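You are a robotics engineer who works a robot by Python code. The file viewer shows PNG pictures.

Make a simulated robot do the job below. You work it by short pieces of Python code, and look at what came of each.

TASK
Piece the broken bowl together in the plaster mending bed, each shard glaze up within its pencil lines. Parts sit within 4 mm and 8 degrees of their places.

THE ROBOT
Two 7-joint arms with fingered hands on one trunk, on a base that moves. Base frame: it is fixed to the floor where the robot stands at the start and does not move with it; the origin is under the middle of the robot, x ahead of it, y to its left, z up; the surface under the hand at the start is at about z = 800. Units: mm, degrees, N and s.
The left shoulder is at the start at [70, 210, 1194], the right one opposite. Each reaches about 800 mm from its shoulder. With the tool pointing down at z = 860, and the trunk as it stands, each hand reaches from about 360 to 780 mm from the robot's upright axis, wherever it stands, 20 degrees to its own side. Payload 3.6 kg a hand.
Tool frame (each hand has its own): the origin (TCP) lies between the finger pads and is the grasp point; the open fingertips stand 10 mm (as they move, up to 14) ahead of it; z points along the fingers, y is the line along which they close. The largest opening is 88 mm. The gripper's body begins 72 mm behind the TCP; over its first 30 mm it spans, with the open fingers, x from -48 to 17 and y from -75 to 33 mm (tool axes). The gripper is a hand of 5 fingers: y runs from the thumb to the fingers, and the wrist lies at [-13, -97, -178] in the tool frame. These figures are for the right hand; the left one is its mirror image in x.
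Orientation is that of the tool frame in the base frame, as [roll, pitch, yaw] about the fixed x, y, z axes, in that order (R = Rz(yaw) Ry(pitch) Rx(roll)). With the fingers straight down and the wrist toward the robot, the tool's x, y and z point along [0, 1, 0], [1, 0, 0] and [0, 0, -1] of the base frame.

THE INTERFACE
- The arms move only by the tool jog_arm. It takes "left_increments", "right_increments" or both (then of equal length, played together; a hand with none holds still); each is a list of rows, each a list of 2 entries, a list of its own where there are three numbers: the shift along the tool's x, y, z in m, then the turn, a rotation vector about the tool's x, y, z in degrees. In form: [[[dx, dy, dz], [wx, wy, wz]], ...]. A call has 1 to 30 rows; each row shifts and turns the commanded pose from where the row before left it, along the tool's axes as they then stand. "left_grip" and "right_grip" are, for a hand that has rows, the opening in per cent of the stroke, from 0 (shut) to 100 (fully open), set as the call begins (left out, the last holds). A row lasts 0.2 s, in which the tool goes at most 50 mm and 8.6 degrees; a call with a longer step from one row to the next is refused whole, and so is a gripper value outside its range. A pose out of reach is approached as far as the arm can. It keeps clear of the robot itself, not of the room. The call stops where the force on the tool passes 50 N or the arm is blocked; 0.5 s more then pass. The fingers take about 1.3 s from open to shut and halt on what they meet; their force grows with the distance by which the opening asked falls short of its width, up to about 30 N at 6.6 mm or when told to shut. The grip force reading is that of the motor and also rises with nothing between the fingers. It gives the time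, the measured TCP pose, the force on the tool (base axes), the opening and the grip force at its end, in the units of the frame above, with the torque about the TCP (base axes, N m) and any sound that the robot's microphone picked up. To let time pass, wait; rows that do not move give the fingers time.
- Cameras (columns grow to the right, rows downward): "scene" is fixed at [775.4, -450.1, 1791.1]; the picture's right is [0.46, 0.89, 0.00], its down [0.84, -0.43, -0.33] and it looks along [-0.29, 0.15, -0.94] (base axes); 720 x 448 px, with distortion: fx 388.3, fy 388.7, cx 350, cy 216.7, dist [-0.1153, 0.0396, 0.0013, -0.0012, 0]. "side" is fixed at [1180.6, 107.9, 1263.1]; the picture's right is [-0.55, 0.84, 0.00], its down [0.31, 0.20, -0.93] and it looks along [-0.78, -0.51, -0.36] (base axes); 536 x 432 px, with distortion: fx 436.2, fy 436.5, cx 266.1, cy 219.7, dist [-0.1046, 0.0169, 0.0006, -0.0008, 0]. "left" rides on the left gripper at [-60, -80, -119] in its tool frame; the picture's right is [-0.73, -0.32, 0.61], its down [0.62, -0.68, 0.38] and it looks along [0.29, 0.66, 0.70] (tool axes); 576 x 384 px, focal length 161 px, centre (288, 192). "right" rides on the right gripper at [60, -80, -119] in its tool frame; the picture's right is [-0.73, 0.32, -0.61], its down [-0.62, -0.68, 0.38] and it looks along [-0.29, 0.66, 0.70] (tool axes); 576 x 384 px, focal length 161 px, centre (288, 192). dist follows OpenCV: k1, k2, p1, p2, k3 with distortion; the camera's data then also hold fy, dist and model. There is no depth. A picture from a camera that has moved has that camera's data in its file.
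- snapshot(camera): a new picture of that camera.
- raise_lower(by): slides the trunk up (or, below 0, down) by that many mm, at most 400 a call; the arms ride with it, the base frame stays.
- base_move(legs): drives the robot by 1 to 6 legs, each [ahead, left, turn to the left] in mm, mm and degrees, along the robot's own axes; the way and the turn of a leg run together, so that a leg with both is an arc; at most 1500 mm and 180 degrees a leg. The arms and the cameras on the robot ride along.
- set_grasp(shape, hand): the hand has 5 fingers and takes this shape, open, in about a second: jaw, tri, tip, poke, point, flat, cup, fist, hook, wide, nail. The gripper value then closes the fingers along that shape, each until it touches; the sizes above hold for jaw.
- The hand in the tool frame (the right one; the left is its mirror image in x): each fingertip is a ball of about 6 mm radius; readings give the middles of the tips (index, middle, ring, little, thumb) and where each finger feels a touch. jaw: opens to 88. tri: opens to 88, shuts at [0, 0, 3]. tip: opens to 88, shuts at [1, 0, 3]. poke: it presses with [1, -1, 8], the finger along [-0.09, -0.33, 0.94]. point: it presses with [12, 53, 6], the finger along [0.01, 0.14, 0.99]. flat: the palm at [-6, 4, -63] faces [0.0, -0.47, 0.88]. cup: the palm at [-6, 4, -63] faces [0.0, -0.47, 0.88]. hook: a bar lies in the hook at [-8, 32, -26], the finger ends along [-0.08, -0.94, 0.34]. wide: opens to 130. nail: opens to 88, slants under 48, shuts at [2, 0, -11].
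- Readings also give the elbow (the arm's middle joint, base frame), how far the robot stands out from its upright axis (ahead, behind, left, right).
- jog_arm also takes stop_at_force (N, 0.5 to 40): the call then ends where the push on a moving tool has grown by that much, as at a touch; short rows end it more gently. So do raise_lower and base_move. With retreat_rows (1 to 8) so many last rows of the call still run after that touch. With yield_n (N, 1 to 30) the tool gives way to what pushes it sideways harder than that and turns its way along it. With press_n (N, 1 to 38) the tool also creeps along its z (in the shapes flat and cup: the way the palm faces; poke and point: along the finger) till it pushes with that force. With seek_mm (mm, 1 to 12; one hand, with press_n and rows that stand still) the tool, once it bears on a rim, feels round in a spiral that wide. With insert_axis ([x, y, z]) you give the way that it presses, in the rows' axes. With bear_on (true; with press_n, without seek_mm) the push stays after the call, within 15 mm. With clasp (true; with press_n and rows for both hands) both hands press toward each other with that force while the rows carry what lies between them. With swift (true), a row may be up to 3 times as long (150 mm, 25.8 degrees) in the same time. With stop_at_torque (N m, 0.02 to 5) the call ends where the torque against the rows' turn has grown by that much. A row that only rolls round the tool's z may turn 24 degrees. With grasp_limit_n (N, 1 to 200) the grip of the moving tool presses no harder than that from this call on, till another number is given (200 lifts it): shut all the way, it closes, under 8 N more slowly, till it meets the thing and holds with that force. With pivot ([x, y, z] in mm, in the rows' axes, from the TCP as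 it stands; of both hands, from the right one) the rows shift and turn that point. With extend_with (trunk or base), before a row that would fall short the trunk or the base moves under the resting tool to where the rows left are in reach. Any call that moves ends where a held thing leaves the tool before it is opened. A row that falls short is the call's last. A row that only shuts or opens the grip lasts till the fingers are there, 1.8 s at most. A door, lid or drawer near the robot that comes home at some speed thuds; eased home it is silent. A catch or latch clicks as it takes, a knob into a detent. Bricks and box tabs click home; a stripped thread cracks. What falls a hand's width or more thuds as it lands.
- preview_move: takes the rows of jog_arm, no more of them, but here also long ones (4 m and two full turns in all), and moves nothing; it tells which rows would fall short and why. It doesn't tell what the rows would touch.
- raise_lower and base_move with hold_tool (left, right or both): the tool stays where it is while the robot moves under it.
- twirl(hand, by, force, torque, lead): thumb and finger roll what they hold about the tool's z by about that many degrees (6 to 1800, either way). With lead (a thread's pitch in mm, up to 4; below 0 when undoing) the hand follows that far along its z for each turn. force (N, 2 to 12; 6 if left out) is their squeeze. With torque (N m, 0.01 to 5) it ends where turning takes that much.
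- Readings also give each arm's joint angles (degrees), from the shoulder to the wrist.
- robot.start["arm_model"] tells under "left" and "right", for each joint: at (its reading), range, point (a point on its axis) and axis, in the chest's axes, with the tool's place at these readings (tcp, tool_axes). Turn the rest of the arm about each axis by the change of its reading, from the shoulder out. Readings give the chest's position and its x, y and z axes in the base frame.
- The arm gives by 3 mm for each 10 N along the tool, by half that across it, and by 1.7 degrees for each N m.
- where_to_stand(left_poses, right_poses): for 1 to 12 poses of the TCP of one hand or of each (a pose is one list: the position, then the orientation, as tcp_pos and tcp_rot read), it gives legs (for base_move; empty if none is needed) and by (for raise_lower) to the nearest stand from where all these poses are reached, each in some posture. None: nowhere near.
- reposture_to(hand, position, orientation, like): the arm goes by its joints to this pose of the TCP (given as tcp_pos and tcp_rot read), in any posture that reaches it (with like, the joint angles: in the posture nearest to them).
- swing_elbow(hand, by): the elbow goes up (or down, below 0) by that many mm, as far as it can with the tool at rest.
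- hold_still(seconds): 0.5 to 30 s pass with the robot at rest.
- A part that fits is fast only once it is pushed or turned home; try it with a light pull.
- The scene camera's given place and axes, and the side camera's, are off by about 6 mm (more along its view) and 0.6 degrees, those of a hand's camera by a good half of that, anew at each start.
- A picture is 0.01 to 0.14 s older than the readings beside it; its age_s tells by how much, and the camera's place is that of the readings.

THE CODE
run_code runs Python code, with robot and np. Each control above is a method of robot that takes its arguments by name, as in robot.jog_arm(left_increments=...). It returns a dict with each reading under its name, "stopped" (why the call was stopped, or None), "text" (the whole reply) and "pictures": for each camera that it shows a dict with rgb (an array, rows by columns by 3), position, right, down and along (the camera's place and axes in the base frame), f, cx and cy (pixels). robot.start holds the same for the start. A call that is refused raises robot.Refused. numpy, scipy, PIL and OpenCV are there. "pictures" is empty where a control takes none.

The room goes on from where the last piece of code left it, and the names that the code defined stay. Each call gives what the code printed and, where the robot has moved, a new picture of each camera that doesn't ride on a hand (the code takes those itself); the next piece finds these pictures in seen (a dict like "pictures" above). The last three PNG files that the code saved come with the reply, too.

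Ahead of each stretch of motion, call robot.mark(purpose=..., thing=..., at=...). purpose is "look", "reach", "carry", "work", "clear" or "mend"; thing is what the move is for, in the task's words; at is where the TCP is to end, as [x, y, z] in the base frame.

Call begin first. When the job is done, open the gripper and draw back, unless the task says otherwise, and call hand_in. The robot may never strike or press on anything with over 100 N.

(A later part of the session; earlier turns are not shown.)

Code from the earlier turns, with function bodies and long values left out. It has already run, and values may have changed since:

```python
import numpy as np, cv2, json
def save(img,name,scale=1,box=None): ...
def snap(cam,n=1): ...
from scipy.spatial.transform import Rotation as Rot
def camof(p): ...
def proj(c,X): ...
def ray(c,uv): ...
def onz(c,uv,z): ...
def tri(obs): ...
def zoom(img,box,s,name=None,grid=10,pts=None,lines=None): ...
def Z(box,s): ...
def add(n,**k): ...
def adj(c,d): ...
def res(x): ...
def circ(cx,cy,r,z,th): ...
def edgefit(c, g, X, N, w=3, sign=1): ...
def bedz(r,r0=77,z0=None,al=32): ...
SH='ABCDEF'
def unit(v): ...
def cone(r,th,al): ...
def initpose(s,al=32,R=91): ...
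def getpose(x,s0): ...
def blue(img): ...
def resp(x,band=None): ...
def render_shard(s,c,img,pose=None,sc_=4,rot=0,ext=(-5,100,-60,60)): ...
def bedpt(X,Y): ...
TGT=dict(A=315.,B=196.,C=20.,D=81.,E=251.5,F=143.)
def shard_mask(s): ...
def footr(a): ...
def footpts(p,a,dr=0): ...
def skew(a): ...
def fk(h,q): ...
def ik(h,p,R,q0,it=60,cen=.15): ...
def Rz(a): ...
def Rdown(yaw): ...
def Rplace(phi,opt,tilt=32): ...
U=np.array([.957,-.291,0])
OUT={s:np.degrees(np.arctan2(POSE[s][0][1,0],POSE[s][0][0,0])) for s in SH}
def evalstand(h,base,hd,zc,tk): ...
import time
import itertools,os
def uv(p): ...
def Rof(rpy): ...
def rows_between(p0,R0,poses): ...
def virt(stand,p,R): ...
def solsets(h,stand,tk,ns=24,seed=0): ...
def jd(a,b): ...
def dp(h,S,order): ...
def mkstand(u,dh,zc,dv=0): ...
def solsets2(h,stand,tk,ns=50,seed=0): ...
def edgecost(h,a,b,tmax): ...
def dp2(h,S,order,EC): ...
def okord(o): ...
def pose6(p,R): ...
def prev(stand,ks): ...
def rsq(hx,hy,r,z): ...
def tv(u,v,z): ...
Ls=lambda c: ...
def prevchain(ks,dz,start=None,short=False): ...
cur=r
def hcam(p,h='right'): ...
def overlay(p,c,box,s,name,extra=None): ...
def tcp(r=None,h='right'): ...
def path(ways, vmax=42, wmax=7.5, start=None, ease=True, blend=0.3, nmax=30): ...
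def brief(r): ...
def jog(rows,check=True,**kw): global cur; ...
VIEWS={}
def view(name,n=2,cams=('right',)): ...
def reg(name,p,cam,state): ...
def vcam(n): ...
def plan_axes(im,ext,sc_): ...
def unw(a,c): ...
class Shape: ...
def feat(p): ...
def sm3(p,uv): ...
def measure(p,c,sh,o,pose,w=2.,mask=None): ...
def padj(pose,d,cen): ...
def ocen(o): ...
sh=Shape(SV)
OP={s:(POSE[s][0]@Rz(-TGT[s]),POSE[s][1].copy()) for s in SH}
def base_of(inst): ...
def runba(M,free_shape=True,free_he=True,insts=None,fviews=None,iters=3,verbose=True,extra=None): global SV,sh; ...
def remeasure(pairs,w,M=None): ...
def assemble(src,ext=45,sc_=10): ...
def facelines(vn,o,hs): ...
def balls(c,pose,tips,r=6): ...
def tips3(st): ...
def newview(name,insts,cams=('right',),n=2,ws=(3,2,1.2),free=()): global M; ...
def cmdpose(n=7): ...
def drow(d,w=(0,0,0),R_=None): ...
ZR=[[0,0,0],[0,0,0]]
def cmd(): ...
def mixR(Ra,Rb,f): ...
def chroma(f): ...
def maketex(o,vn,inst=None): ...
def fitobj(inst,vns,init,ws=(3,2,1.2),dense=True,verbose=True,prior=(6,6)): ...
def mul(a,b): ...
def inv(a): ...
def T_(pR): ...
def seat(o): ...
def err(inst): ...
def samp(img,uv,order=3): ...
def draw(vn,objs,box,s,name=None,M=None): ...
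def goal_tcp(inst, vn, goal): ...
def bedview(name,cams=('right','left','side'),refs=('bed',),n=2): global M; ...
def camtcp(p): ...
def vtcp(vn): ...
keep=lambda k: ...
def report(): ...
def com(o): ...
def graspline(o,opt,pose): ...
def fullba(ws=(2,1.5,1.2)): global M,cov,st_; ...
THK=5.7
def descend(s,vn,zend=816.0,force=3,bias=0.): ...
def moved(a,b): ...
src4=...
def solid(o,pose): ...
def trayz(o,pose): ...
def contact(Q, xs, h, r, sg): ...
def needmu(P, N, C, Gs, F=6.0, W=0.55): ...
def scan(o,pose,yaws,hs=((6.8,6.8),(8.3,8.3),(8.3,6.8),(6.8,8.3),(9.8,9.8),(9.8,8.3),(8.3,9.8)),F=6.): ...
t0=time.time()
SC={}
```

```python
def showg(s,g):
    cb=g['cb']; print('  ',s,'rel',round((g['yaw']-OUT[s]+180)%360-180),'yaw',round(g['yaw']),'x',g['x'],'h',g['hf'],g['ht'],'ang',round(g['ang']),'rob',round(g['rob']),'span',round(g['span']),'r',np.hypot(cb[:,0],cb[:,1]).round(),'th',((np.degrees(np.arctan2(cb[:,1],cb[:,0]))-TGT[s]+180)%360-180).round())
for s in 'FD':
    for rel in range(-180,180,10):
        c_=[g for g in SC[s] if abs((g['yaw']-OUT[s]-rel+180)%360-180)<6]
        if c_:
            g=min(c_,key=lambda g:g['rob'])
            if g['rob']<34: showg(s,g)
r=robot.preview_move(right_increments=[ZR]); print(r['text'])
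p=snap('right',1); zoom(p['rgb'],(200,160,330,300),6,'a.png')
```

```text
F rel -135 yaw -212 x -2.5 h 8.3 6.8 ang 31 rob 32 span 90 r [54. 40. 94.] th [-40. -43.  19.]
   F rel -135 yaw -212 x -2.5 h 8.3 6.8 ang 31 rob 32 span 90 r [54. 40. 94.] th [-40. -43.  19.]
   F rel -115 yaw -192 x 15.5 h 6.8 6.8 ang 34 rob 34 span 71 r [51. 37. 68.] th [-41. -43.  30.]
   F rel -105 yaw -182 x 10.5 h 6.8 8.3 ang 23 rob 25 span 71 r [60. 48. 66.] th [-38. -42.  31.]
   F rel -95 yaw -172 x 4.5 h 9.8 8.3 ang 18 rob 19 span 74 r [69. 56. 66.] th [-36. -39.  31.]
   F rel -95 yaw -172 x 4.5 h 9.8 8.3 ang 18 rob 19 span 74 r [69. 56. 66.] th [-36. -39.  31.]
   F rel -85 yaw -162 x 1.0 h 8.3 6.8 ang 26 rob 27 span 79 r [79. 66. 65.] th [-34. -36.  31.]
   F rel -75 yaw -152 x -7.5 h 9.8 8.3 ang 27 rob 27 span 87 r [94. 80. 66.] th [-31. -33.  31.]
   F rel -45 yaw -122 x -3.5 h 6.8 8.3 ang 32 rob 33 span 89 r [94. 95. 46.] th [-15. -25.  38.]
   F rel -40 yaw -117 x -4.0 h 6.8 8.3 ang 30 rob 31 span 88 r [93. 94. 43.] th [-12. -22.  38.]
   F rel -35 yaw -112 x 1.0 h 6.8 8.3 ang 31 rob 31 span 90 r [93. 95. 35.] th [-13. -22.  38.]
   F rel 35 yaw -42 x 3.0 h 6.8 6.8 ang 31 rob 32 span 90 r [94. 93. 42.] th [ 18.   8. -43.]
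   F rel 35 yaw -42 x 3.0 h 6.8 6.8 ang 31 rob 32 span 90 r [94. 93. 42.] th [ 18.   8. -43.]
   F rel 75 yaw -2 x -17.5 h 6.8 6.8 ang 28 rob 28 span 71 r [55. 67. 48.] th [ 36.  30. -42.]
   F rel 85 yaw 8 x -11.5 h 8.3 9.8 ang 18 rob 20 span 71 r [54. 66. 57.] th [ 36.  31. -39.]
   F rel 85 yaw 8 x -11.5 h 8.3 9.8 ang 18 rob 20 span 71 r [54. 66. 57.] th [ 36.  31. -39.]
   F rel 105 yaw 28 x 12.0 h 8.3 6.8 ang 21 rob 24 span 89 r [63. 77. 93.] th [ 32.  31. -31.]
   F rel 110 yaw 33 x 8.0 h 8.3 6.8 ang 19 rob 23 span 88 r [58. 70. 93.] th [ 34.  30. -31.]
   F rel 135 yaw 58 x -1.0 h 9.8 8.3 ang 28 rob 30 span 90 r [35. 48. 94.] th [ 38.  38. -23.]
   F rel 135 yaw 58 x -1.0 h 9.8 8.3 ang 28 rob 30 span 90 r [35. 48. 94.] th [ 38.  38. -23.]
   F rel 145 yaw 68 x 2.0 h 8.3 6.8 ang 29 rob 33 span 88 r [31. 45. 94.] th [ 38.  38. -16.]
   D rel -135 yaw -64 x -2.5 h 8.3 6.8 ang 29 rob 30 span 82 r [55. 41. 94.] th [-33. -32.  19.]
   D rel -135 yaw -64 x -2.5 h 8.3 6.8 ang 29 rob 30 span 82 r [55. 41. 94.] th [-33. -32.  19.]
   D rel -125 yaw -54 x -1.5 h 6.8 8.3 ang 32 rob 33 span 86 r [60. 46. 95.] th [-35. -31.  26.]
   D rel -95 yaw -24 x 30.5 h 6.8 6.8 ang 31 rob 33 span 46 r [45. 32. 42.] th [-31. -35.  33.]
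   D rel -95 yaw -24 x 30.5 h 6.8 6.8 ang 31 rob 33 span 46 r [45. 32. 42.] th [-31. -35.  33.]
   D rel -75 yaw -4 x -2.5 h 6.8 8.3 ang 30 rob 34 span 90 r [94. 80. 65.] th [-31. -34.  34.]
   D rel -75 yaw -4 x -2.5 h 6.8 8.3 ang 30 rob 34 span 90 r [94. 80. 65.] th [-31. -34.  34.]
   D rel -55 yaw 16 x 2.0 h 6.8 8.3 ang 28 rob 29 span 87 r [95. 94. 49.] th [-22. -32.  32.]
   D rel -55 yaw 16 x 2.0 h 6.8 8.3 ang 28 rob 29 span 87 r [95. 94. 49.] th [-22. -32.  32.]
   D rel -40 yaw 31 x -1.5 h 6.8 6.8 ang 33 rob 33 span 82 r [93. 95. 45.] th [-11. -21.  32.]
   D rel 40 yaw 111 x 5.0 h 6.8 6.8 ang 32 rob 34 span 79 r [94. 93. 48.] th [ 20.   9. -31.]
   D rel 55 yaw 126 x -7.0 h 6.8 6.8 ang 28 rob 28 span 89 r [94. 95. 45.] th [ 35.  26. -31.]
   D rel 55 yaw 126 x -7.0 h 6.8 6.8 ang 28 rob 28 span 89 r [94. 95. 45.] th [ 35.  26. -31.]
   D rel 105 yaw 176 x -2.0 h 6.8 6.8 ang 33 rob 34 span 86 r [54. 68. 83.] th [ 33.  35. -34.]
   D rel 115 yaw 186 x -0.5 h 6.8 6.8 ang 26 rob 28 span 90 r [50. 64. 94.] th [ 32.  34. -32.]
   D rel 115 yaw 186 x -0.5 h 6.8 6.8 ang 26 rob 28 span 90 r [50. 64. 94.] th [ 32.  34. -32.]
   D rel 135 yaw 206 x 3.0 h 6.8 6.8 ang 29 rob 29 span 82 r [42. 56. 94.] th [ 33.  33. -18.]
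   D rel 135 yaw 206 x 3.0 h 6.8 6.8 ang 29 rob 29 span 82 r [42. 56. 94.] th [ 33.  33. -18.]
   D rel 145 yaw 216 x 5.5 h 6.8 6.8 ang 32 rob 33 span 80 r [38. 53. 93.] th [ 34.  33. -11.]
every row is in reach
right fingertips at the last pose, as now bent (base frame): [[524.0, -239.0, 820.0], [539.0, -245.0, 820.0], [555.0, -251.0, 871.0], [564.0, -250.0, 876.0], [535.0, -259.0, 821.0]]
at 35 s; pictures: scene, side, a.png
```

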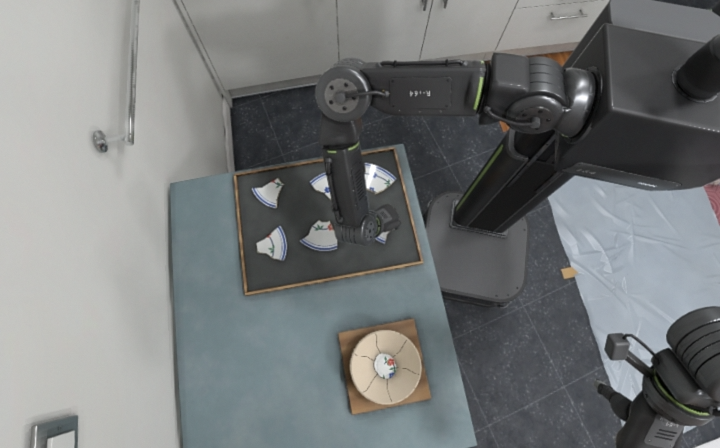

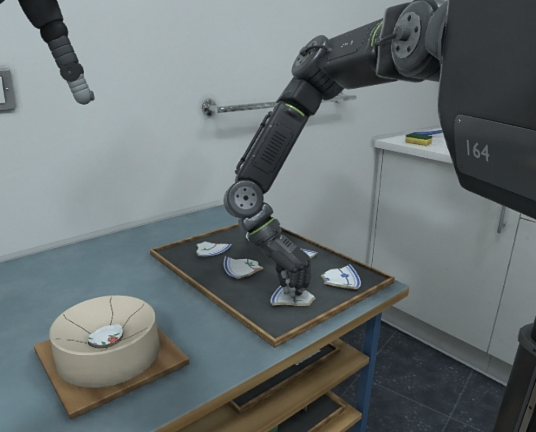

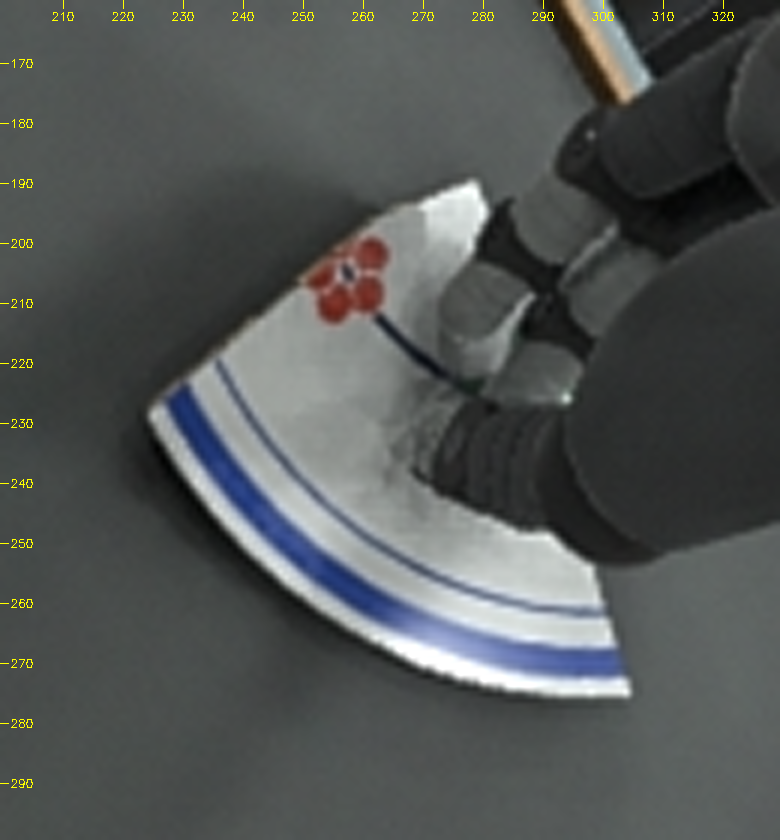

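```python
def gpose(g):
    # TCP pose for a scanned grasp: tips' middles lie at tool z=+2.7
    cen=g['cen']; f=(cen[0]+cen[1])/2; y=unit(f-cen[2]); x0=Rdown(g['yaw'])[:,0]; y=unit(y-x0*(x0@y)); z=np.cross(x0,y); Rr=np.stack([x0,y,z],1)
    return (f+cen[2])/2-2.7*z,Rr
def pickg(s,rel,tol=3,level=False):
    c_=[g for g in SC[s] if abs((g['yaw']-OUT[s]-rel+180)%360-180)<tol and (not level or g['hf']==g['ht'])]; return min(c_,key=lambda g:g['rob'])
CAND=dict(F=[85,-95],B=[90,-90],C=[95,-95],E=[85,-95],A=[-115,115,-55,55],D=[115,55,-55,-135,135])
tasks={}
for s in CAND:
    for rel in CAND[s]:
        g=pickg(s,rel); p1,R1=gpose(g); S=seat(s); T2=mul(mul((S[0],S[1]+[0,0,8]),inv(OP[s])),(R1,p1)); tasks[s,rel]=(p1,R1,T2[1],T2[0])
chest=np.array(cur['chest position']); HDG=-39.33
def dp3(S,order,EC,q0,pen={}):
    h='right'
    def ec(k1,k2,a,b,tm):
        if (k1,k2) not in EC: EC[k1,k2]=edgecost(h,a,b,tm)
        return EC[k1,k2]
    cur_=[('st',np.array(q0)[None],np.zeros(1),[[]])]
    for s in order:
        nxt=[]; ca=np.concatenate([c[2] for c in cur_]); pa=sum([c[3] for c in cur_],[])
        for k in tasks:
            if k[0]!=s: continue
            (q1,m1),(q2,m2)=S[k,0],S[k,1]
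            if len(q1)==0 or len(q2)==0: continue
            E1=np.vstack([ec((c[0],1),(k,0),c[1],q1,55) for c in cur_])
            c1=ca[:,None]+E1+np.clip(18-m1,0,None)*6+pen.get(k,0); b1=c1.argmin(0); c1=c1.min(0)
            E2=ec((k,0),(k,1),q1,q2,40)
            c2=c1[:,None]+1.3*E2+np.clip(20-m2,0,None)*8; b2=c2.argmin(0); c2=c2.min(0)
            nxt.append((k,q2,c2,[pa[b1[b2[i]]]+[(k,q1[b2[i]],q2[i],m1[b2[i]],m2[i],E1[b1[b2[i]],b2[i]],E2[b2[i],i])] for i in range(len(q2))]))
        if not nxt: return 1e9,None
        cur_=nxt
    ca=np.concatenate([c[2] for c in cur_]); pa=sum([c[3] for c in cur_],[]); i=ca.argmin(); return ca[i],pa[i]
for zc in [1200,1279,1340]:
    S_=solsets2('right',(chest,HDG,zc),tasks,ns=160)
    print(zc,{k:tuple(round(S_[k,j][1].max()) if len(S_[k,j][1]) else None for j in (0,1)) for k in tasks})
    EC={}; out=[dp3(S_,'F'+''.join(p)+'A',EC,cur['right_joint angles'],{('A',-55):300,('A',55):300}) for p in itertools.permutations('BCDE')]
    c,pa=min(out,key=lambda a:a[0]); print(round(c))
    if pa:
        for a in pa: print('  ',a[0],a[1].round(),a[2].round(),round(a[3]),round(a[4]),round(a[5]),round(a[6]))
```

```text
1200 {('F', 85): (20, None), ('F', -95): (None, None), ('B', 90): (26, None), ('B', -90): (20, None), ('C', 95): (None, None), ('C', -95): (28, 39), ('E', 85): (18, 35), ('E', -95): (22, 9), ('A', -115): (35, 7), ('A', 115): (None, 30), ('A', -55): (34, None), ('A', 55): (None, 56), ('D', 115): (35, None), ('D', 55): (None, None), ('D', -55): (None, 14), ('D', -135): (40, 38), ('D', 135): (34, 5)}
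1000000000
1279 {('F', 85): (28, 6), ('F', -95): (None, None), ('B', 90): (32, None), ('B', -90): (14, None), ('C', 95): (None, None), ('C', -95): (39, 46), ('E', 85): (16, 39), ('E', -95): (20, 6), ('A', -115): (33, 11), ('A', 115): (None, 33), ('A', -55): (28, 28), ('A', 55): (None, 66), ('D', 115): (34, None), ('D', 55): (None, None), ('D', -55): (None, 10), ('D', -135): (51, 46), ('D', 135): (35, 8)}
1000000000
1340 {('F', 85): (36, 9), ('F', -95): (None, None), ('B', 90): (32, 12), ('B', -90): (17, None), ('C', 95): (15, None), ('C', -95): (43, 51), ('E', 85): (11, 43), ('E', -95): (20, None), ('A', -115): (33, 17), ('A', 115): (None, 31), ('A', -55): (34, 33), ('A', 55): (None, 60), ('D', 115): (31, None), ('D', 55): (None, None), ('D', -55): (None, None), ('D', -135): (49, 51), ('D', 135): (39, 11)}
5235
   ('F', 85) [-56.  27.  41. 116.  84. -68. -77.] [  73.  -21.  113.   54.   34.   70. -108.] 18 6 341 1292
   ('D', -135) [-13.  33.  53.  75.  49. -61. -32.] [ 18.  48. -26.  92.  59. -66.  39.] 28 23 330 144
   ('C', -95) [  33.  107. -120.  104.    6.   36.    8.] [ 27.  55. -53.  94.  19. -39. 101.] 20 50 358 368
   ('E', 85) [  67.   86. -123.   65.  -25.   66.   37.] [ 27.  56. -51.  93.   9. -45.  28.] 11 43 198 173
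   ('B', 90) [-22.   0.  82. 107.  40. -71. -30.] [ 15.  -4.  14.  92. -45. -77.   8.] 18 12 218 418
   ('A', -115) [ 42.  22.  98.  69. -74. -61.  54.] [ 34. -15.  27.  71. -57. -77. 112.] 27 11 181 161
at 35 s; pictures: none, as the robot has not moved
```

```python
def mktask(s,g,lean=0,less=0,up=8):
    p1,R1=gpose(g); er=unit((OP[s][0]@cone(1,np.radians(TGT[s]),sh.al))*[1,1,0]); y=R1[:,1]
    sg=np.sign(np.cross(y,[0,0,1.])@er); Rl=Rot.from_rotvec(np.radians(lean*sg)*y).as_matrix(); R1=Rl@R1
    S=seat(s); G_=padj((S[0],S[1]+[0,0,up]),np.r_[0,0,0,less*(Rz(TGT[s])@[0,1,0])],ocen(s))
    T2=mul(mul(G_,inv(OP[s])),(R1,p1)); return p1,R1,T2[1],T2[0]
CAND=dict(F=[85,110,135,-95,-105,-135],B=[90,100,125,-90,-100,-130],C=[95,-95,-100,-150],E=[85,140,-95,-100],A=[-115,115,-55,55],D=[115,135,55,-55,-135])
tasks={}; ROB={}
for s in CAND:
    for rel in CAND[s]:
        g=pickg(s,rel); ROB[s,rel]=round(g['rob'])
        tasks[s,rel]=mktask(s,g,lean=8 if 80<abs(rel)<112 else 0,less=3)
print({k:round(np.degrees(np.arccos(-v[3][2,2]))) for k,v in tasks.items()})
def margins(h,stand,ns=40):
    S_=solsets2(h,stand,tasks,ns=ns); return {k:tuple(round(S_[k,j][1].max()) if len(S_[k,j][1]) else -1 for j in (0,1)) for k in tasks}
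for zc in [1279,1340,1400]:
    m=margins('right',(chest,HDG,zc),120); print(zc,{k:(ROB[k],)+v for k,v in m.items() if min(v)>0})
t0=time.time(); MG={}
for h,us,dhs in [('right',[200,300,400,500],[20,45,68]),('left',[60,150,250],[-20,-45,-68])]:
  for u,dh,zc in itertools.product(us,dhs,[1180,1279,1350]):
    MG[h,u,dh,zc]=margins(h,mkstand(u,dh,zc,-20),40)
print(time.time()-t0)
out=[]
for K,m in MG.items():
    b={}
    for k,v in m.items():
        c=ROB[k]+max(0,15-min(v))*.8 if min(v)>0 else 60
        if c<b.get(k[0],(99,))[0]: b[k[0]]=(round(c),k[1],min(v))
    out.append((sum(x[0] for x in b.values()),K,b))
for o in sorted(out,key=lambda o:o[0])[:14]: print(o)
```

```text
{('F', 85): 20, ('F', 110): 21, ('F', 135): 28, ('F', -95): 20, ('F', -105): 21, ('F', -135): 28, ('B', 90): 20, ('B', 100): 20, ('B', 125): 28, ('B', -90): 20, ('B', -100): 20, ('B', -130): 29, ('C', 95): 21, ('C', -95): 21, ('C', -100): 21, ('C', -150): 28, ('E', 85): 21, ('E', 140): 28, ('E', -95): 21, ('E', -100): 21, ('A', -115): 28, ('A', 115): 28, ('A', -55): 29, ('A', 55): 28, ('D', 115): 28, ('D', 135): 28, ('D', 55): 28, ('D', -55): 28, ('D', -135): 28}
1279 {('F', 135): (30, 39, 12), ('F', -105): (25, 9, 14), ('F', -135): (32, 13, 27), ('B', 90): (13, 32, 10), ('B', 100): (19, 29, 16), ('B', 125): (29, 31, 23), ('C', -95): (21, 38, 38), ('C', -100): (24, 38, 35), ('C', -150): (33, 26, 25), ('E', 85): (19, 10, 50), ('A', -115): (21, 33, 10), ('A', -55): (27, 28, 26), ('D', 135): (29, 35, 6), ('D', -135): (30, 51, 45)}
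1340 {('F', 85): (20, 41, 6), ('F', 110): (23, 42, 9), ('F', 135): (30, 39, 16), ('F', -105): (25, 10, 10), ('F', -135): (32, 14, 29), ('B', 90): (13, 35, 16), ('B', 100): (19, 32, 19), ('B', 125): (29, 34, 28), ('C', -95): (21, 41, 42), ('C', -100): (24, 40, 40), ('C', -150): (33, 28, 28), ('A', -115): (21, 33, 14), ('A', -55): (27, 34, 31), ('D', 135): (29, 39, 10), ('D', -135): (30, 49, 50)}
1400 {('F', 85): (20, 51, 13), ('F', 110): (23, 38, 14), ('F', 135): (30, 37, 22), ('F', -135): (32, 20, 28), ('B', 90): (13, 40, 22), ('B', 100): (19, 37, 26), ('B', 125): (29, 38, 34), ('C', -95): (21, 40, 48), ('C', -100): (24, 39, 45), ('C', -150): (33, 34, 33), ('A', -55): (27, 29, 37), ('D', 135): (29, 10, 15)}
83.75106287002563
(131, ('right', 300, 68, 1350), {'F': (21, -95, 12), 'B': (14, 90, 14), 'C': (21, -95, 27), 'E': (20, -95, 14), 'A': (25, -115, 10), 'D': (30, -135, 36)})
(133, ('left', 150, -68, 1350), {'F': (23, 110, 16), 'B': (13, 90, 15), 'C': (21, -95, 17), 'E': (25, 85, 8), 'A': (21, -115, 17), 'D': (30, -135, 35)})
(134, ('left', 250, -68, 1350), {'F': (19, -95, 21), 'B': (14, 90, 14), 'C': (21, -95, 17), 'E': (24, -95, 9), 'A': (27, -55, 24), 'D': (29, 135, 16)})
(138, ('left', 250, -68, 1279), {'F': (19, -95, 18), 'B': (16, 90, 11), 'C': (25, -95, 10), 'E': (27, -95, 5), 'A': (21, -115, 17), 'D': (30, -135, 32)})
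(139, ('left', 150, -68, 1180), {'F': (25, -95, 7), 'B': (14, 90, 14), 'C': (23, -95, 13), 'E': (20, 85, 14), 'A': (27, -55, 27), 'D': (30, -135, 32)})
(141, ('left', 250, -45, 1279), {'F': (21, -95, 13), 'B': (17, 90, 10), 'C': (29, 95, 7), 'E': (19, -95, 35), 'A': (27, -55, 27), 'D': (28, 115, 28)})
(142, ('right', 400, 68, 1279), {'F': (19, -95, 15), 'B': (16, 90, 11), 'C': (27, 95, 10), 'E': (23, -95, 10), 'A': (27, -55, 21), 'D': (30, -135, 25)})
(143, ('right', 300, 68, 1279), {'F': (22, -95, 11), 'B': (21, 100, 13), 'C': (21, -95, 22), 'E': (22, -95, 11), 'A': (27, -115, 7), 'D': (30, -135, 34)})
(144, ('left', 60, -68, 1180), {'F': (33, -135, 14), 'B': (14, 90, 14), 'C': (21, -95, 17), 'E': (19, 85, 16), 'A': (27, -55, 23), 'D': (30, -135, 33)})
(144, ('left', 60, -68, 1279), {'F': (30, 110, 6), 'B': (13, 90, 17), 'C': (21, -95, 16), 'E': (23, 85, 10), 'A': (27, -55, 26), 'D': (30, -135, 32)})
(146, ('left', 150, -68, 1279), {'F': (23, -95, 10), 'B': (15, 90, 13), 'C': (23, -95, 12), 'E': (32, 140, 11), 'A': (23, -115, 13), 'D': (30, -135, 37)})
(150, ('right', 200, 68, 1279), {'F': (31, -105, 8), 'B': (19, 90, 8), 'C': (21, -95, 32), 'E': (22, 85, 11), 'A': (27, -115, 8), 'D': (30, -135, 44)})
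(153, ('left', 250, -68, 1180), {'F': (29, -105, 10), 'B': (18, 90, 9), 'C': (27, -95, 8), 'E': (23, 85, 10), 'A': (26, -115, 9), 'D': (30, -135, 24)})
(161, ('right', 500, 45, 1180), {'F': (25, 110, 12), 'B': (15, 90, 13), 'C': (27, -95, 8), 'E': (35, 140, 8), 'A': (29, -55, 13), 'D': (30, -135, 21)})
at 35 s; pictures: none, as the robot has not moved
```

```python
ALLT=dict(tasks)
tasks={k:ALLT[k] for k in [('F',85),('F',110),('F',-95),('F',-105),('B',90),('B',100),('B',-90)]}
q0=np.array(cur['right_joint angles'])
for nm,stand in [('here1400',(chest,HDG,1400)),('here1340',(chest,HDG,1340)),('u300',mkstand(300,68,1350,-20)),('u300 1400',mkstand(300,68,1400,-20)),('u400',mkstand(400,68,1350,-20)),('u400 45',mkstand(400,45,1350,-20)),('u500',mkstand(500,68,1350,-20))]:
    S_=solsets2('right',stand,tasks,ns=200); print(nm)
    for k in tasks:
        (q1,m1),(q2,m2)=S_[k,0],S_[k,1]
        if len(q1) and len(q2):
            E=edgecost('right',q1,q2,40)*1.3+np.clip(20-m2,0,None)*8+(np.clip(18-m1,0,None)*6+(edgecost('right',q0[None],q1,55)[0] if k[0]=='F' else 0))[:,None]
            i,j=np.unravel_index(E.argmin(),E.shape); print('   ',k,round(E.min()),q1[i].round(),q2[j].round(),round(m1[i]),round(m2[j]))
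```

```text
here1400
    ('F', 85) 802 [  49.   92. -125.  101.   15.   22.   33.] [  79.   22. -141.   57.  -86.   77.  -54.] 25 7
    ('F', 110) 593 [ -25.   86.  -40.   90.  154.  -40. -127.] [ 27. -22.  39.  81. -63. -79.  34.] 18 5
    ('B', 90) 303 [-19.   2.  84.  92.  48. -67. -39.] [ 12.  30. -19.  88.  -8. -80.  47.] 22 9
    ('B', 100) 273 [-20.   6.  85.  86.  55. -71. -51.] [ 10.  35. -19.  91.   1. -76.  38.] 18 13
here1340
    ('F', 85) 2295 [-57.  35.  38. 111.  91. -68. -73.] [ 88. -20. 138.  70.  12.  50. -93.] 17 7
    ('F', 110) 868 [  49.   98. -110.  101.  -32.   41.   61.] [  90.   42. -131.   90.   72.  -78.  119.] 36 9
    ('F', -105) 5313 [ 81. -15. 136. 122. -91. -30.  48.] [  72.   46. -108.   51.  135.  -72.  -83.] 10 7
    ('B', 90) 585 [-21.   3.  85. 103.  48. -75. -31.] [ 14.  -3.  19.  97. -34. -76.   6.] 14 13
    ('B', 100) 397 [-26.   7.  84.  97.  57. -76. -41.] [ 34.  59. -57. 100.  23. -79.  62.] 13 9
u300
    ('F', 85) 1797 [-59.  23.  49. 105.  92. -80. -90.] [ 92. -20. 144.  93.   9.  29. -94.] 7 5
    ('F', 110) 842 [  41.  102. -117.   97.  -15.   43.   35.] [  89.   57. -133.  109. -120.   80.  -54.] 26 8
    ('F', -95) 880 [  50.   93. -118.  126. -130.   77.    2.] [  79.   60. -126.   69.  -34.   67.   81.] 12 14
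    ('F', -105) 709 [  49.   95. -116.  125. -123.   72.    5.] [  67.   65. -105.   74.  -51.   64.   99.] 17 19
    ('B', 90) 424 [-45.  10.  77.  87.  74. -58. -36.] [  91.  -18.  140.  112.    1.  -30. -132.] 29 6
    ('B', 100) 359 [-31.  12.  94.  79.  66. -77. -55.] [ -2.  67. -27. 114.  17. -76.  62.] 12 11
u300 1400
    ('F', 85) 1761 [-60.  29.  38.  96.  96. -69. -96.] [ 83. -19. 141.  84.  13.  30. -92.] 14 7
    ('F', 110) 686 [  40.   91. -123.   88.   -2.   42.   24.] [  80.   53. -130.  101. -123.   75.  -52.] 27 12
    ('F', -95) 736 [  51.   83. -125.  117. -130.   70.    7.] [  71.   53. -126.   58.  -27.   66.   73.] 19 10
    ('F', -105) 616 [  49.   85. -123.  116. -124.   65.    9.] [  61.   58. -106.   64.  -47.   62.   92.] 24 18
    ('B', 90) 269 [-59.  19.  55.  77. -83.  34. 138.] [ -3.  -1.  23. 104. -25. -67.   8.] 15 22
    ('B', 100) 259 [-33.  14.  87.  69.  71. -68. -62.] [-11.  46. -10. 106.   4. -73.  45.] 21 16
u400
    ('F', 85) 3940 [-40.  97. -76.  93.  51.  58.  -9.] [  91.  -18.  143.  110.   22.   10. -108.] 30 5
    ('F', 110) 3917 [-61. 101. -51.  87.  33.  56. -10.] [ 92. -18. 142. 123. -27. -19. -81.] 13 5
    ('F', -95) 684 [  36.  101. -121.  125. -142.   62.    4.] [  62.   78. -105.   83.  -48.   67.   82.] 23 17
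    ('F', -105) 486 [  18.  101. -104.  123.   46.  -53. -171.] [ 31.  80. -68.  88. 119. -65. -82.] 5 18
    ('B', 90) 316 [-36.  18. 102.  63.  67. -75. -59.] [-31.  31.  16. 123.  -3. -77.  35.] 14 12
u400 45
    ('F', 110) 607 [  42.   90.  -97.   86.  137.  -60. -128.] [  88.   41. -131.  106.   57.  -79.  119.] 17 8
    ('F', -95) 5617 [ 71. -19. 128. 121. -52. -27.  -7.] [  82.   36. -133.   59.  150.  -73. -107.] 10 6
    ('F', -105) 1158 [  86.   84. -143.  119. -126.   79.  -11.] [  80.   41. -125.   65.  -42.   67.   89.] 6 14
    ('B', 90) 316 [-58.  47.  43.  76. -74.  35. 140.] [  2.  -2.  10. 108. -21. -72.  -6.] 16 17
    ('B', 100) 266 [-28.  34.  64.  67.  76. -69. -56.] [ 20.  55. -45. 109.  15. -73.  44.] 19 16
u500
    ('F', 85) 3846 [-54.  86. -74.  73.  51.  72. -10.] [ 81. -17. 136. 122. 137.  15. 138.] 13 9
    ('F', 110) 1261 [-58.  89. -61.  70.  29.  67. -14.] [  18.   94.  -77.  131. -149.   77.  -54.] 12 6
    ('F', -95) 417 [  15.  100. -120.  117.   22.  -44. -161.] [  33.   91.  -85.   90.  133.  -64. -108.] 18 20
    ('F', -105) 413 [  15.  101. -120.  115.   31.  -37. -161.] [ -19.   94.  -37.   94.  134.  -53. -100.] 18 23
at 35 s; pictures: none, as the robot has not moved
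```

```python
tasks={k:v for k,v in ALLT.items() if k in [('F',85),('F',110),('F',-95),('F',-105),('B',90),('B',100),('B',-90),('C',95),('C',-95),('E',85),('E',-95),('A',-115),('A',115),('D',-135),('D',135),('D',115)]}
STANDS={}
for u in [200,290,380,470]:
    for zc in [1279,1340,1400]:
        b=chest*[1,1,0]+(u-200)*U; STANDS[u,zc]=(b,HDG,zc)
t0=time.time(); SS={k:solsets2('right',v,tasks,ns=130) for k,v in STANDS.items()}; print(time.time()-t0)
nodes={}
for K,S_ in SS.items():
    for k in tasks:
        (q1,m1),(q2,m2)=S_[k,0],S_[k,1]
        if len(q1) and len(q2):
            E=edgecost('right',q1,q2,40)*1.3+np.clip(20-m2,0,None)*12+np.clip(18-m1,0,None)[:,None]*8+max(0,ROB[k]-20)*15
            idx=np.dstack(np.unravel_index(np.argsort(E.ravel())[:5],E.shape))[0]
            for i,j in idx:
                if E[i,j]<1000: nodes.setdefault(k[0],[]).append((K,k,q1[i],q2[j],m1[i],m2[j],E[i,j]))
print({s:len(v) for s,v in nodes.items()})
def trans(A,B):
    E=edgecost('right',np.array([a[3] for a in A]),np.array([b[2] for b in B]),55)
    ua=np.array([a[0] for a in A]); ub=np.array([b[0] for b in B]); du=abs(ua[:,None,0]-ub[None,:,0]); dz=abs(ua[:,None,1]-ub[None,:,1])
    return E+(du>0)*200+du*.3+(dz>0)*80
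st_node=[((200,1279),None,None,q0)]
TR={('st',s):trans(st_node,nodes[s]) for s in nodes}
for a in nodes:
    for b in nodes:
        if a!=b: TR[a,b]=trans(nodes[a],nodes[b])
res_=[]
for p in itertools.permutations('FBCDEA'):
    if p[0]!='F': continue
    c=np.zeros(1); prev_='st'; back=[]
    for s in p:
        T=c[:,None]+TR[prev_,s]; back.append(T.argmin(0)); c=T.min(0)+np.array([n[6] for n in nodes[s]]); prev_=s
    i=c.argmin(); pa=[]; tot=c[i]
    for s,bk in zip(p[::-1],back[::-1]): pa.append(nodes[s][i]); i=bk[i]
    res_.append((tot,''.join(p),pa[::-1]))
res_.sort(key=lambda a:a[0])
for tot,o,pa in res_[:3]+[r for r in res_ if r[1][-1]=='A'][:3]:
    print(round(tot),o)
    for n in pa: print('   ',n[0],n[1],n[2].round(),n[3].round(),round(n[4]),round(n[5]),round(n[6]))
```

```text
33.771568059921265
{'B': 75, 'C': 56, 'E': 55, 'A': 17, 'D': 108, 'F': 123}
3622 FDECBA
    (200, 1400) ('F', 110) [  68.   86. -138.   90.  -15.   38.   45.] [  81.   37. -131.   81. -110.   72.  -61.] 17 15 395
    (200, 1400) ('D', 135) [  73.   68. -141.   64. -108.   46.  -43.] [  80.   26. -134.   55.  -69.   71.  -57.] 10 11 461
    (200, 1279) ('E', 85) [  84.   92. -125.   71.  -43.   78.   56.] [  86.   67. -119.   98.   28.  -33.   51.] 10 32 272
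    (200, 1400) ('C', -95) [  23.   93. -121.   95. -141.  -40.  154.] [ 14.  35. -27.  84.  13. -49.  72.] 20 40 367
    (200, 1400) ('B', 100) [-60.  25.  45.  86. -86.  28. 144.] [ 10.   0.  19.  91. -24. -68.   0.] 14 21 301
    (200, 1340) ('A', -115) [ 42.  22.  98.  69. -74. -61.  54.] [ 36. -16.  30.  68. -60. -78. 111.] 27 11 331
3659 FADECB
    (200, 1400) ('F', 110) [  68.   86. -138.   90.  -15.   38.   45.] [  81.   37. -131.   81. -110.   72.  -61.] 17 15 395
    (200, 1340) ('A', -115) [  62.   89. -119.   69. -104.   60.  -43.] [  84.   30. -128.   68. -111.   71.    2.] 29 16 377
    (200, 1340) ('D', 135) [  71.   82. -119.   76. -120.   61.  -49.] [  90.   30. -135.   67.  -69.   75.  -54.] 28 10 458
    (200, 1279) ('E', 85) [  84.   92. -125.   71.  -43.   78.   56.] [  86.   67. -119.   98.   28.  -33.   51.] 10 32 272
    (200, 1400) ('C', -95) [  23.   93. -121.   95. -141.  -40.  154.] [ 14.  35. -27.  84.  13. -49.  72.] 20 40 367
    (200, 1400) ('B', 100) [-60.  25.  45.  86. -86.  28. 144.] [ 10.   0.  19.  91. -24. -68.   0.] 14 21 301
3667 FAECBD
    (200, 1400) ('F', 110) [  68.   86. -138.   90.  -15.   38.   45.] [  81.   37. -131.   81. -110.   72.  -61.] 17 15 395
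    (200, 1340) ('A', -115) [  62.   89. -119.   69. -104.   60.  -43.] [  84.   30. -128.   68. -111.   71.    2.] 29 16 377
    (200, 1279) ('E', 85) [  84.   92. -125.   71.  -43.   78.   56.] [  86.   67. -119.   98.   28.  -33.   51.] 10 32 272
    (200, 1400) ('C', -95) [  23.   93. -121.   95. -141.  -40.  154.] [ 14.  35. -27.  84.  13. -49.  72.] 20 40 367
    (200, 1400) ('B', 90) [-19.   2.  84.  92.  48. -67. -39.] [ 12.  30. -19.  88.  -8. -80.  47.] 22 9 347
    (200, 1279) ('D', -135) [-13.  34.  58.  84.  47. -71. -27.] [ 29.  59. -38. 101.  64. -65.  50.] 18 23 362
3622 FDECBA
    (200, 1400) ('F', 110) [  68.   86. -138.   90.  -15.   38.   45.] [  81.   37. -131.   81. -110.   72.  -61.] 17 15 395
    (200, 1400) ('D', 135) [  73.   68. -141.   64. -108.   46.  -43.] [  80.   26. -134.   55.  -69.   71.  -57.] 10 11 461
    (200, 1279) ('E', 85) [  84.   92. -125.   71.  -43.   78.   56.] [  86.   67. -119.   98.   28.  -33.   51.] 10 32 272
    (200, 1400) ('C', -95) [  23.   93. -121.   95. -141.  -40.  154.] [ 14.  35. -27.  84.  13. -49.  72.] 20 40 367
    (200, 1400) ('B', 100) [-60.  25.  45.  86. -86.  28. 144.] [ 10.   0.  19.  91. -24. -68.   0.] 14 21 301
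    (200, 1340) ('A', -115) [ 42.  22.  98.  69. -74. -61.  54.] [ 36. -16.  30.  68. -60. -78. 111.] 27 11 331
3688 FEDCBA
    (200, 1400) ('F', 110) [  68.   86. -138.   90.  -15.   38.   45.] [  81.   37. -131.   81. -110.   72.  -61.] 17 15 395
    (200, 1279) ('E', 85) [  84.   92. -125.   71.  -43.   78.   56.] [ 71.  69. -99.  98.  31. -36.  41.] 10 50 284
    (200, 1340) ('D', -135) [  51.   94. -111.   75.   61.    7.   50.] [ 46.  63. -71.  94.  67. -46.  54.] 27 42 347
    (200, 1400) ('C', -95) [-63.  27.  39.  95. -82.  70.  52.] [ 14.  35. -27.  84.  13. -49.  72.] 11 40 374
    (200, 1400) ('B', 100) [-60.  25.  45.  86. -86.  28. 144.] [ 10.   0.  19.  91. -24. -68.   0.] 14 21 301
    (200, 1340) ('A', -115) [ 42.  22.  98.  69. -74. -61.  54.] [ 36. -16.  30.  68. -60. -78. 111.] 27 11 331
3741 FECDBA
    (200, 1400) ('F', 110) [  68.   86. -138.   90.  -15.   38.   45.] [  81.   37. -131.   81. -110.   72.  -61.] 17 15 395
    (200, 1279) ('E', 85) [  84.   92. -125.   71.  -43.   78.   56.] [ 71.  69. -99.  98.  31. -36.  41.] 10 50 284
    (200, 1340) ('C', -95) [  18.  105. -113.  106. -149.  -38.  160.] [ 24.  48. -42.  94.  20. -55.  86.] 20 34 349
    (200, 1340) ('D', -135) [-15.  34.  52.  75.  51. -59. -31.] [ 27.  57. -44.  94.  61. -56.  47.] 30 32 360
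    (200, 1400) ('B', 100) [-60.  25.  45.  86. -86.  28. 144.] [ 10.   0.  19.  91. -24. -68.   0.] 14 21 301
    (200, 1340) ('A', -115) [ 42.  22.  98.  69. -74. -61.  54.] [ 36. -16.  30.  68. -60. -78. 111.] 27 11 331
at 35 s; pictures: none, as the robot has not moved
```

```python
src5=r'''
TIPX=np.array([7.4,-7.4,0]); TIPZ=2.7
def evalgrasp(Pw,Cw,gb,p,R,F=6.,reff=4.5,pert=((0,0),)):
    Q0=(Pw-p)@R; C0_=(Cw-p)@R; Ps=[];Ns=[];ys=[]
    for dx,dz in pert:
        P=[];N=[];Y=[]
        for x,sg in zip(TIPX,(1,1,-1)):
            d2=reff**2-(Q0[:,0]-x-dx)**2-(Q0[:,2]-TIPZ-dz)**2; m=d2>0
            if not m.any(): return np.full(len(pert),90.),np.zeros((len(pert),3))
            Q=Q0[m]; v=sg*Q[:,1]+np.sqrt(d2[m]); k=v.argmax(); cen=np.array([x+dx,sg*v[k],TIPZ+dz]); P.append(Q[k]); N.append((Q[k]-cen)/reff); Y.append(cen[1])
        Ps.append(P);Ns.append(N);ys.append(Y)
    return needmu(np.array(Ps),np.array(Ns),C0_,[R.T@[0,0,-1.],R.T@gb],F),np.array(ys)
PERT=((0,0),(1.5,1),(-1.5,1),(1.5,-1),(-1.5,-1))
def grasp_from(s,v,lean):
    yaw,x,h,tilt=v; pose=OP[s]; Cw=pose[0]@com_(s)+pose[1]; R1=Rdown(yaw)
    er=unit((pose[0]@cone(1,np.radians(TGT[s]),sh.al))*[1,1,0]); y=R1[:,1]; sg=np.sign(np.cross(y,[0,0,1.])@er)
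    R1=Rot.from_rotvec(np.radians(tilt)*R1[:,0]).as_matrix()@Rot.from_rotvec(np.radians(lean*sg)*y).as_matrix()@R1
    c=np.r_[Cw[:2],trayz(s,pose)+h]+Rdown(yaw)[:,0]*x
    return c-TIPZ*R1[:,2],R1
_com={}
def com_(s):
    if s not in _com: _com[s]=com(s)[0]
    return _com[s]
def optgrasp(s,v0,lean,hmin=6.3,smax=91,hpref=.8,n=500,fixyaw=False,seed=0):
    pose=OP[s]; Pw=solid(s,pose); Cw=pose[0]@com_(s)+pose[1]; gb=-pose[0][:,2]; z0=trayz(s,pose); rng=np.random.default_rng(seed)
    def cost(v):
        p,R=grasp_from(s,v,lean); a,ys=evalgrasp(Pw,Cw,gb,p,R,pert=PERT)
        cen=np.stack([TIPX,ys[0],np.full(3,TIPZ)],1)@R.T+p; hh=cen[:,2]-z0; span=ys[0,:2].max()-ys[0,2]
        return a.max()+.3*a[0]+10*max(0,hmin-hh.min())+3*max(0,span-smax)-hpref*hh.mean(),a,hh,span,cen,ys[0]
    v=np.array(v0,float); b=cost(v)
    for i in range(n):
        sc_=1 if i<n/2 else .35; w=v+rng.normal(size=4)*[0 if fixyaw else 2,1.5,.6,.8]*sc_; c=cost(w)
        if c[0]<b[0]: v,b=w,c
    p,R=grasp_from(s,v,lean); ys=b[5]; p=p+R[:,1]*((ys[:2].mean()+ys[2])/2); cb=(b[4]-pose[1])@pose[0]
    print(s,'lean',lean,'v',v,'rel',round((v[0]-OUT[s]+180)%360-180),'angles',b[1].round(),'h',b[2],'span',round(b[3],1),'dy',round(ys[0]-ys[1],1),'r',np.hypot(cb[:,0],cb[:,1]).round(),'above underside',(cb[:,2]-np.hypot(cb[:,0],cb[:,1])*sh.tn+THK).round(1))
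    return dict(p=p,R=R,v=v,cb=cb,span=b[3],hand=mul(inv(pose),(R,p)))
def placepose(s,g,out=2.,less=0,up=6,tang=0,roll=0):
    S=seat(s); F_=Rz(TGT[s]); G_=padj((S[0],S[1]+F_@[out,tang,up+out*sh.tn]),np.r_[0,0,0,F_@[roll,less,0]],ocen(s)); T2=mul(G_,g['hand']); return T2[1],T2[0],G_
'''
exec(src5)
GR={}
for lean in (0,8,12,16):
    GR['F',lean]=optgrasp('F',[OUT['F']+85,8,9,0],lean)
for lean in (8,12,16):
    g=GR['F',lean]
    for less in (0,3):
        p2,R2,_=placepose('F',g,less=less); tasks={('F',0):(g['p'],g['R'],p2,R2)}
        S_=solsets2('right',(chest,HDG,1400),tasks,ns=200); q2,m2=S_[('F',0),1]
        print(lean,less,[(q.round().tolist(),round(m)) for q,m in zip(q2,m2)][:3])
        p0,R0_=cmd(); dz=np.array([0,0,121.])
        poses=[(p0+[0,0,15],R0_),(g['p']+[0,0,25],g['R']),(g['p'],g['R']),(g['p']+[0,0,0],g['R']),(p2+[0,0,60]-dz,R2),(p2-dz,R2)]
        print('    ',robot.preview_move(right_increments=rows_between(p0,R0_,poses))['text'].split('\n')[0][:200])
```

```text
F lean 0 v [ 7.85 11.52  8.54  1.18] rel 85 angles [18. 20. 19. 19. 20.] h [7.89 7.82 9.25] span 69.8 dy -3.4 r [54. 66. 57.] above underside [2.7 3.3 3.7]
F lean 8 v [ 8.02 11.07  8.19  0.49] rel 85 angles [18. 19. 20. 20. 18.] h [8.95 6.86 8.49] span 70.2 dy -3.5 r [54. 67. 58.] above underside [4.  2.2 2.8]
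F lean 12 v [ 8.36 11.01  8.55  1.35] rel 86 angles [18. 17. 17. 20. 20.] h [9.35 6.18 9.38] span 70.1 dy -3.6 r [54. 67. 58.] above underside [4.4 1.4 3.8]
F lean 16 v [ 7.89 13.52  7.51 -0.98] rel 85 angles [19. 21. 21. 22. 22.] h [10.08  6.06  6.92] span 69.3 dy -3.6 r [52. 65. 56.] above underside [5.2 1.2 1. ]
8 0 [([73.0, -18.0, 129.0, 53.0, 19.0, 57.0, -93.0], 13), ([65.0, -22.0, 108.0, 53.0, 41.0, 61.0, -102.0], 9), ([65.0, -22.0, 107.0, 53.0, -137.0, -62.0, 77.0], 9)]
     right hand would fall short: row 5, 6 (row 5: the arm would meet the robot's body; short by 89.0 mm and 40.0 degrees; another posture of the arm reaches the last pose; with extend_with the robot looks
8 3 [([76.0, -19.0, 132.0, 58.0, 17.0, 51.0, -91.0], 12), ([79.0, 21.0, -142.0, 58.0, -86.0, 77.0, -53.0], 7), ([44.0, -22.0, 60.0, 58.0, 86.0, 76.0, -113.0], 7)]
     right hand would fall short: row 5, 6 (row 5: the arm would meet the robot's body; short by 82.0 mm and 37.0 degrees; another posture of the arm reaches the last pose; with extend_with the robot looks
12 0 [([77.0, -19.0, 133.0, 59.0, 17.0, 49.0, -91.0], 11), ([80.0, 22.0, -141.0, 59.0, -87.0, 76.0, -51.0], 7), ([42.0, -22.0, 58.0, 59.0, -90.0, -77.0, 66.0], 7)]
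     every row is in reach
12 3 [([78.0, -20.0, 135.0, 64.0, 16.0, 45.0, -90.0], 9), ([79.0, 26.0, -138.0, 64.0, -93.0, 76.0, -47.0], 9), ([39.0, -22.0, 52.0, 64.0, -84.0, -78.0, 66.0], 8)]
     every row is in reach
16 0 [([77.0, -21.0, 134.0, 63.0, 13.0, 44.0, -86.0], 9), ([37.0, -22.0, 50.0, 63.0, 95.0, 77.0, -112.0], 8), ([37.0, -22.0, 50.0, 63.0, -85.0, -77.0, 68.0], 8)]
     right hand would fall short: row 5, 6 (row 5: the arm would meet the robot's body; short by 63.0 mm and 29.0 degrees; another posture of the arm reaches the last pose; with extend_with the robot looks
16 3 [([33.0, -21.0, 43.0, 67.0, -78.0, -78.0, 68.0], 8), ([77.0, 28.0, -132.0, 67.0, -103.0, 79.0, -41.0], 8), ([34.0, -22.0, 46.0, 67.0, 100.0, 77.0, -112.0], 7)]
     right hand would fall short: row 5, 6 (row 5: the arm would meet the robot's body; short by 55.0 mm and 25.0 degrees; another posture of the arm reaches the last pose; with extend_with the robot looks
at 35 s; pictures: scene, side
```

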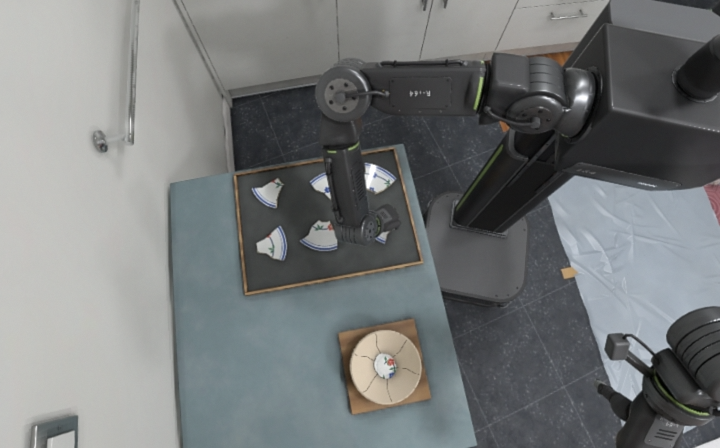

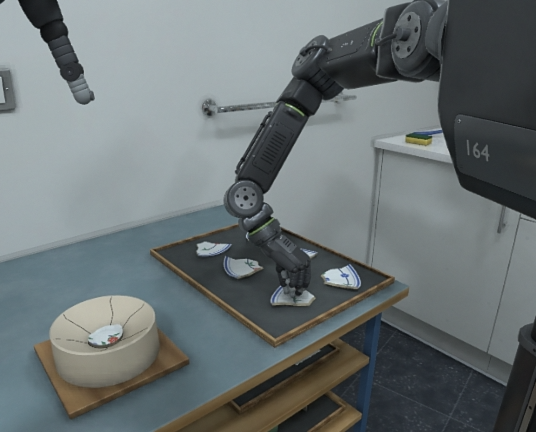

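```python
def v0of(s,rel):
    g=pickg(s,rel); return [g['yaw'],-g['x'] if False else g['x'],(g['hf']+g['ht'])/2,0]
GR={}
for s,rel,lean in [('F',85,10),('F',-95,10),('B',90,10),('B',-90,10),('C',95,10),('C',-95,10),('E',85,10),('E',-95,10),('A',-115,6),('A',115,6),('D',-135,0),('D',135,0),('D',115,5),('D',55,0),('D',-55,0)]:
    g0=pickg(s,rel); Cw=OP[s][0]@com_(s)+OP[s][1]; x=(g0['cen'][2]-Cw)@Rdown(g0['yaw'])[:,0]
    GR[s,rel]=optgrasp(s,[g0['yaw'],x,(g0['hf']+g0['ht'])/2+.5,0],lean,n=250,smax=92)
tasks={}
for k,g in GR.items():
    p2,R2,_=placepose(k[0],g,less=1,up=8); tasks[k]=(g['p'],g['R'],p2,R2)
def margins2(h,stand,ns=50):
    S_=solsets2(h,stand,tasks,ns=ns); o={}
    for k in tasks:
        v=[]
        for j in (0,1):
            q,m=S_[k,j]; ok=q[:,1]>-6 if len(m) else []
            v.append(round(m[ok].max()) if np.any(ok) else -1)
        o[k]=tuple(v)
    return o
t0=time.time(); MG={}
for u,dh,zc in itertools.product([200,270,340,410],[55,68,82,95],[1290,1350,1400]):
    MG[u,dh,zc]=margins2('right',mkstand(u,dh,zc,-25),50)
print(time.time()-t0)
out=[]
for K,m in MG.items():
    b={s:(-1,0) for s in SH}
    for k,v in m.items():
        if min(v)>b[k[0]][0]: b[k[0]]=(min(v),k[1])
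    out.append((sum(min(x[0],18) for x in b.values()),K,b))
for o in sorted(out,key=lambda o:-o[0])[:16]: print(o)
```

```text
F lean 10 v [ 8.54 10.24  8.74  0.85] rel 86 angles [17. 18. 20. 22. 18.] h [9.55 6.93 9.26] span 70.4 dy -3.4 r [54. 67. 58.] above underside [4.7 2.3 3.7]
F lean 10 v [-173.04   -4.49    7.73    0.09] rel -96 angles [16. 16. 19. 17. 19.] h [6.39 8.96 7.79] span 73.5 dy 3.7 r [70. 56. 67.] above underside [0.2 3.4 3.2]
B lean 10 v [-89.85  -6.06   6.64  -0.86] rel 86 angles [11. 13. 13. 17. 15.] h [8.46 5.93 6.09] span 74.8 dy -2.3 r [71. 84. 75.] above underside [4.2 1.9 1.1]
B lean 10 v [-264.92    8.44    6.88   -0.85] rel -89 angles [12. 14. 12. 16. 18.] h [6.17 8.7  6.33] span 75.3 dy 2.4 r [85. 72. 77.] above underside [1.5 4.  2. ]
C lean 10 v [218.83   5.8    8.69  -1.  ] rel 93 angles [22. 24. 24. 21. 21.] h [10.65  8.12  7.89] span 86.3 dy -2.2 r [55. 68. 73.] above underside [ 3.8  1.3 -0.5]
C lean 10 v [31.   -5.6   7.5  -0.44] rel -94 angles [19. 22. 20. 22. 22.] h [6.57 9.1  7.19] span 86.6 dy 5.5 r [75. 61. 67.] above underside [-1.9  1.2  0.2]
E lean 10 v [46.79  0.27  8.28 -0.66] rel 85 angles [14. 14. 17. 17. 19.] h [10.09  7.57  7.83] span 88.6 dy -4.2 r [71. 84. 66.] above underside [2.3 0.3 1.1]
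E lean 10 v [-131.88   -7.32    8.79   -0.06] rel -94 angles [17. 15. 14. 14. 17.] h [ 7.55 10.12  8.74] span 84.5 dy 1.9 r [67. 54. 71.] above underside [0.8 3.3 0.7]
A lean 6 v [-180.84    0.39    7.58    0.82] rel -115 angles [16. 28. 18. 26. 29.] h [6.39 7.91 8.36] span 84.8 dy -2.1 r [64. 51. 93.] above underside [3.  5.1 1.5]
A lean 6 v [44.75 -1.82  6.77 -0.32] rel 111 angles [22. 25. 28. 32. 29.] h [7.71 6.18 6.47] span 84.9 dy -2.9 r [53. 67. 93.] above underside [ 5.5  2.3 -1.4]
D lean 0 v [-67.91   1.43   6.59  -0.32] rel -139 angles [29. 30. 30. 28. 28.] h [6.77 6.81 6.34] span 82.5 dy -5.7 r [52. 38. 94.] above underside [2.8 4.2 5. ]
D lean 0 v [206.2    5.09   7.91   0.64] rel 135 angles [28. 31. 31. 31. 30.] h [7.47 7.54 8.46] span 88.4 dy 6.4 r [34. 48. 94.] above underside [5.2 4.6 5. ]
D lean 5 v [187.54   2.     7.15  -0.34] rel 117 angles [26. 27. 26. 29. 24.] h [7.98 6.71 6.83] span 88.8 dy -2.8 r [47. 61. 93.] above underside [ 5.2  1.9 -0.6]
D lean 0 v [124.64   7.58   7.23  -0.88] rel 54 angles [25. 25. 27. 30. 26.] h [8.07 8.   6.71] span 88.7 dy 4.3 r [93. 94. 44.] above underside [-0.4  4.   3.9]
D lean 0 v [16.79 -2.73  7.85  0.21] rel -54 angles [24. 30. 28. 29. 26.] h [7.67 7.65 7.97] span 86.4 dy -5.7 r [94. 93. 48.] above underside [4.6 0.4 5. ]
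43.544926166534424
(100, (200, 95, 1350), {'A': (18, -115), 'B': (10, 90), 'C': (18, -95), 'D': (35, -135), 'E': (19, -95), 'F': (23, -95)})
(91, (200, 82, 1350), {'A': (13, -115), 'B': (9, 90), 'C': (25, -95), 'D': (44, -135), 'E': (16, -95), 'F': (17, -95)})
(89, (270, 82, 1400), {'A': (-1, 0), 'B': (18, 90), 'C': (21, -95), 'D': (21, 135), 'E': (22, -95), 'F': (24, -95)})
(86, (200, 95, 1400), {'A': (-1, 0), 'B': (15, 90), 'C': (18, -95), 'D': (22, 135), 'E': (20, -95), 'F': (20, -95)})
(79, (340, 68, 1400), {'A': (-1, 0), 'B': (22, 90), 'C': (18, -95), 'D': (18, 135), 'E': (8, -95), 'F': (20, -95)})
(76, (270, 95, 1290), {'A': (10, -115), 'B': (11, 90), 'C': (8, -95), 'D': (25, -135), 'E': (14, -95), 'F': (15, -95)})
(76, (270, 95, 1350), {'A': (-1, 0), 'B': (11, 90), 'C': (12, -95), 'D': (28, -135), 'E': (19, -95), 'F': (25, -95)})
(75, (270, 95, 1400), {'A': (-1, 0), 'B': (12, 90), 'C': (10, 95), 'D': (25, 135), 'E': (22, -95), 'F': (28, -95)})
(74, (270, 82, 1350), {'A': (11, -115), 'B': (10, 90), 'C': (20, -95), 'D': (38, -135), 'E': (-1, 0), 'F': (23, -95)})
(70, (270, 68, 1350), {'A': (13, -115), 'B': (12, 90), 'C': (29, -95), 'D': (45, -135), 'E': (-1, 0), 'F': (10, -95)})
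(67, (340, 95, 1290), {'A': (-1, 0), 'B': (15, 90), 'C': (-1, 0), 'D': (29, 135), 'E': (24, -95), 'F': (19, -95)})
(65, (200, 82, 1400), {'A': (-1, 0), 'B': (18, 90), 'C': (30, -95), 'D': (34, -135), 'E': (-1, 0), 'F': (13, -95)})
(65, (340, 68, 1350), {'A': (-1, 0), 'B': (13, 90), 'C': (21, -95), 'D': (33, -135), 'E': (-1, 0), 'F': (20, -95)})
(64, (340, 95, 1400), {'A': (-1, 0), 'B': (-1, 0), 'C': (12, 95), 'D': (21, 135), 'E': (25, -95), 'F': (23, -95)})
(64, (410, 82, 1400), {'A': (-1, 0), 'B': (-1, 0), 'C': (16, 95), 'D': (22, 135), 'E': (14, -95), 'F': (25, -95)})
(63, (200, 95, 1290), {'A': (8, -115), 'B': (-1, 0), 'C': (6, -95), 'D': (30, -135), 'E': (18, -95), 'F': (14, -95)})
at 35 s; pictures: none, as the robot has not moved
```

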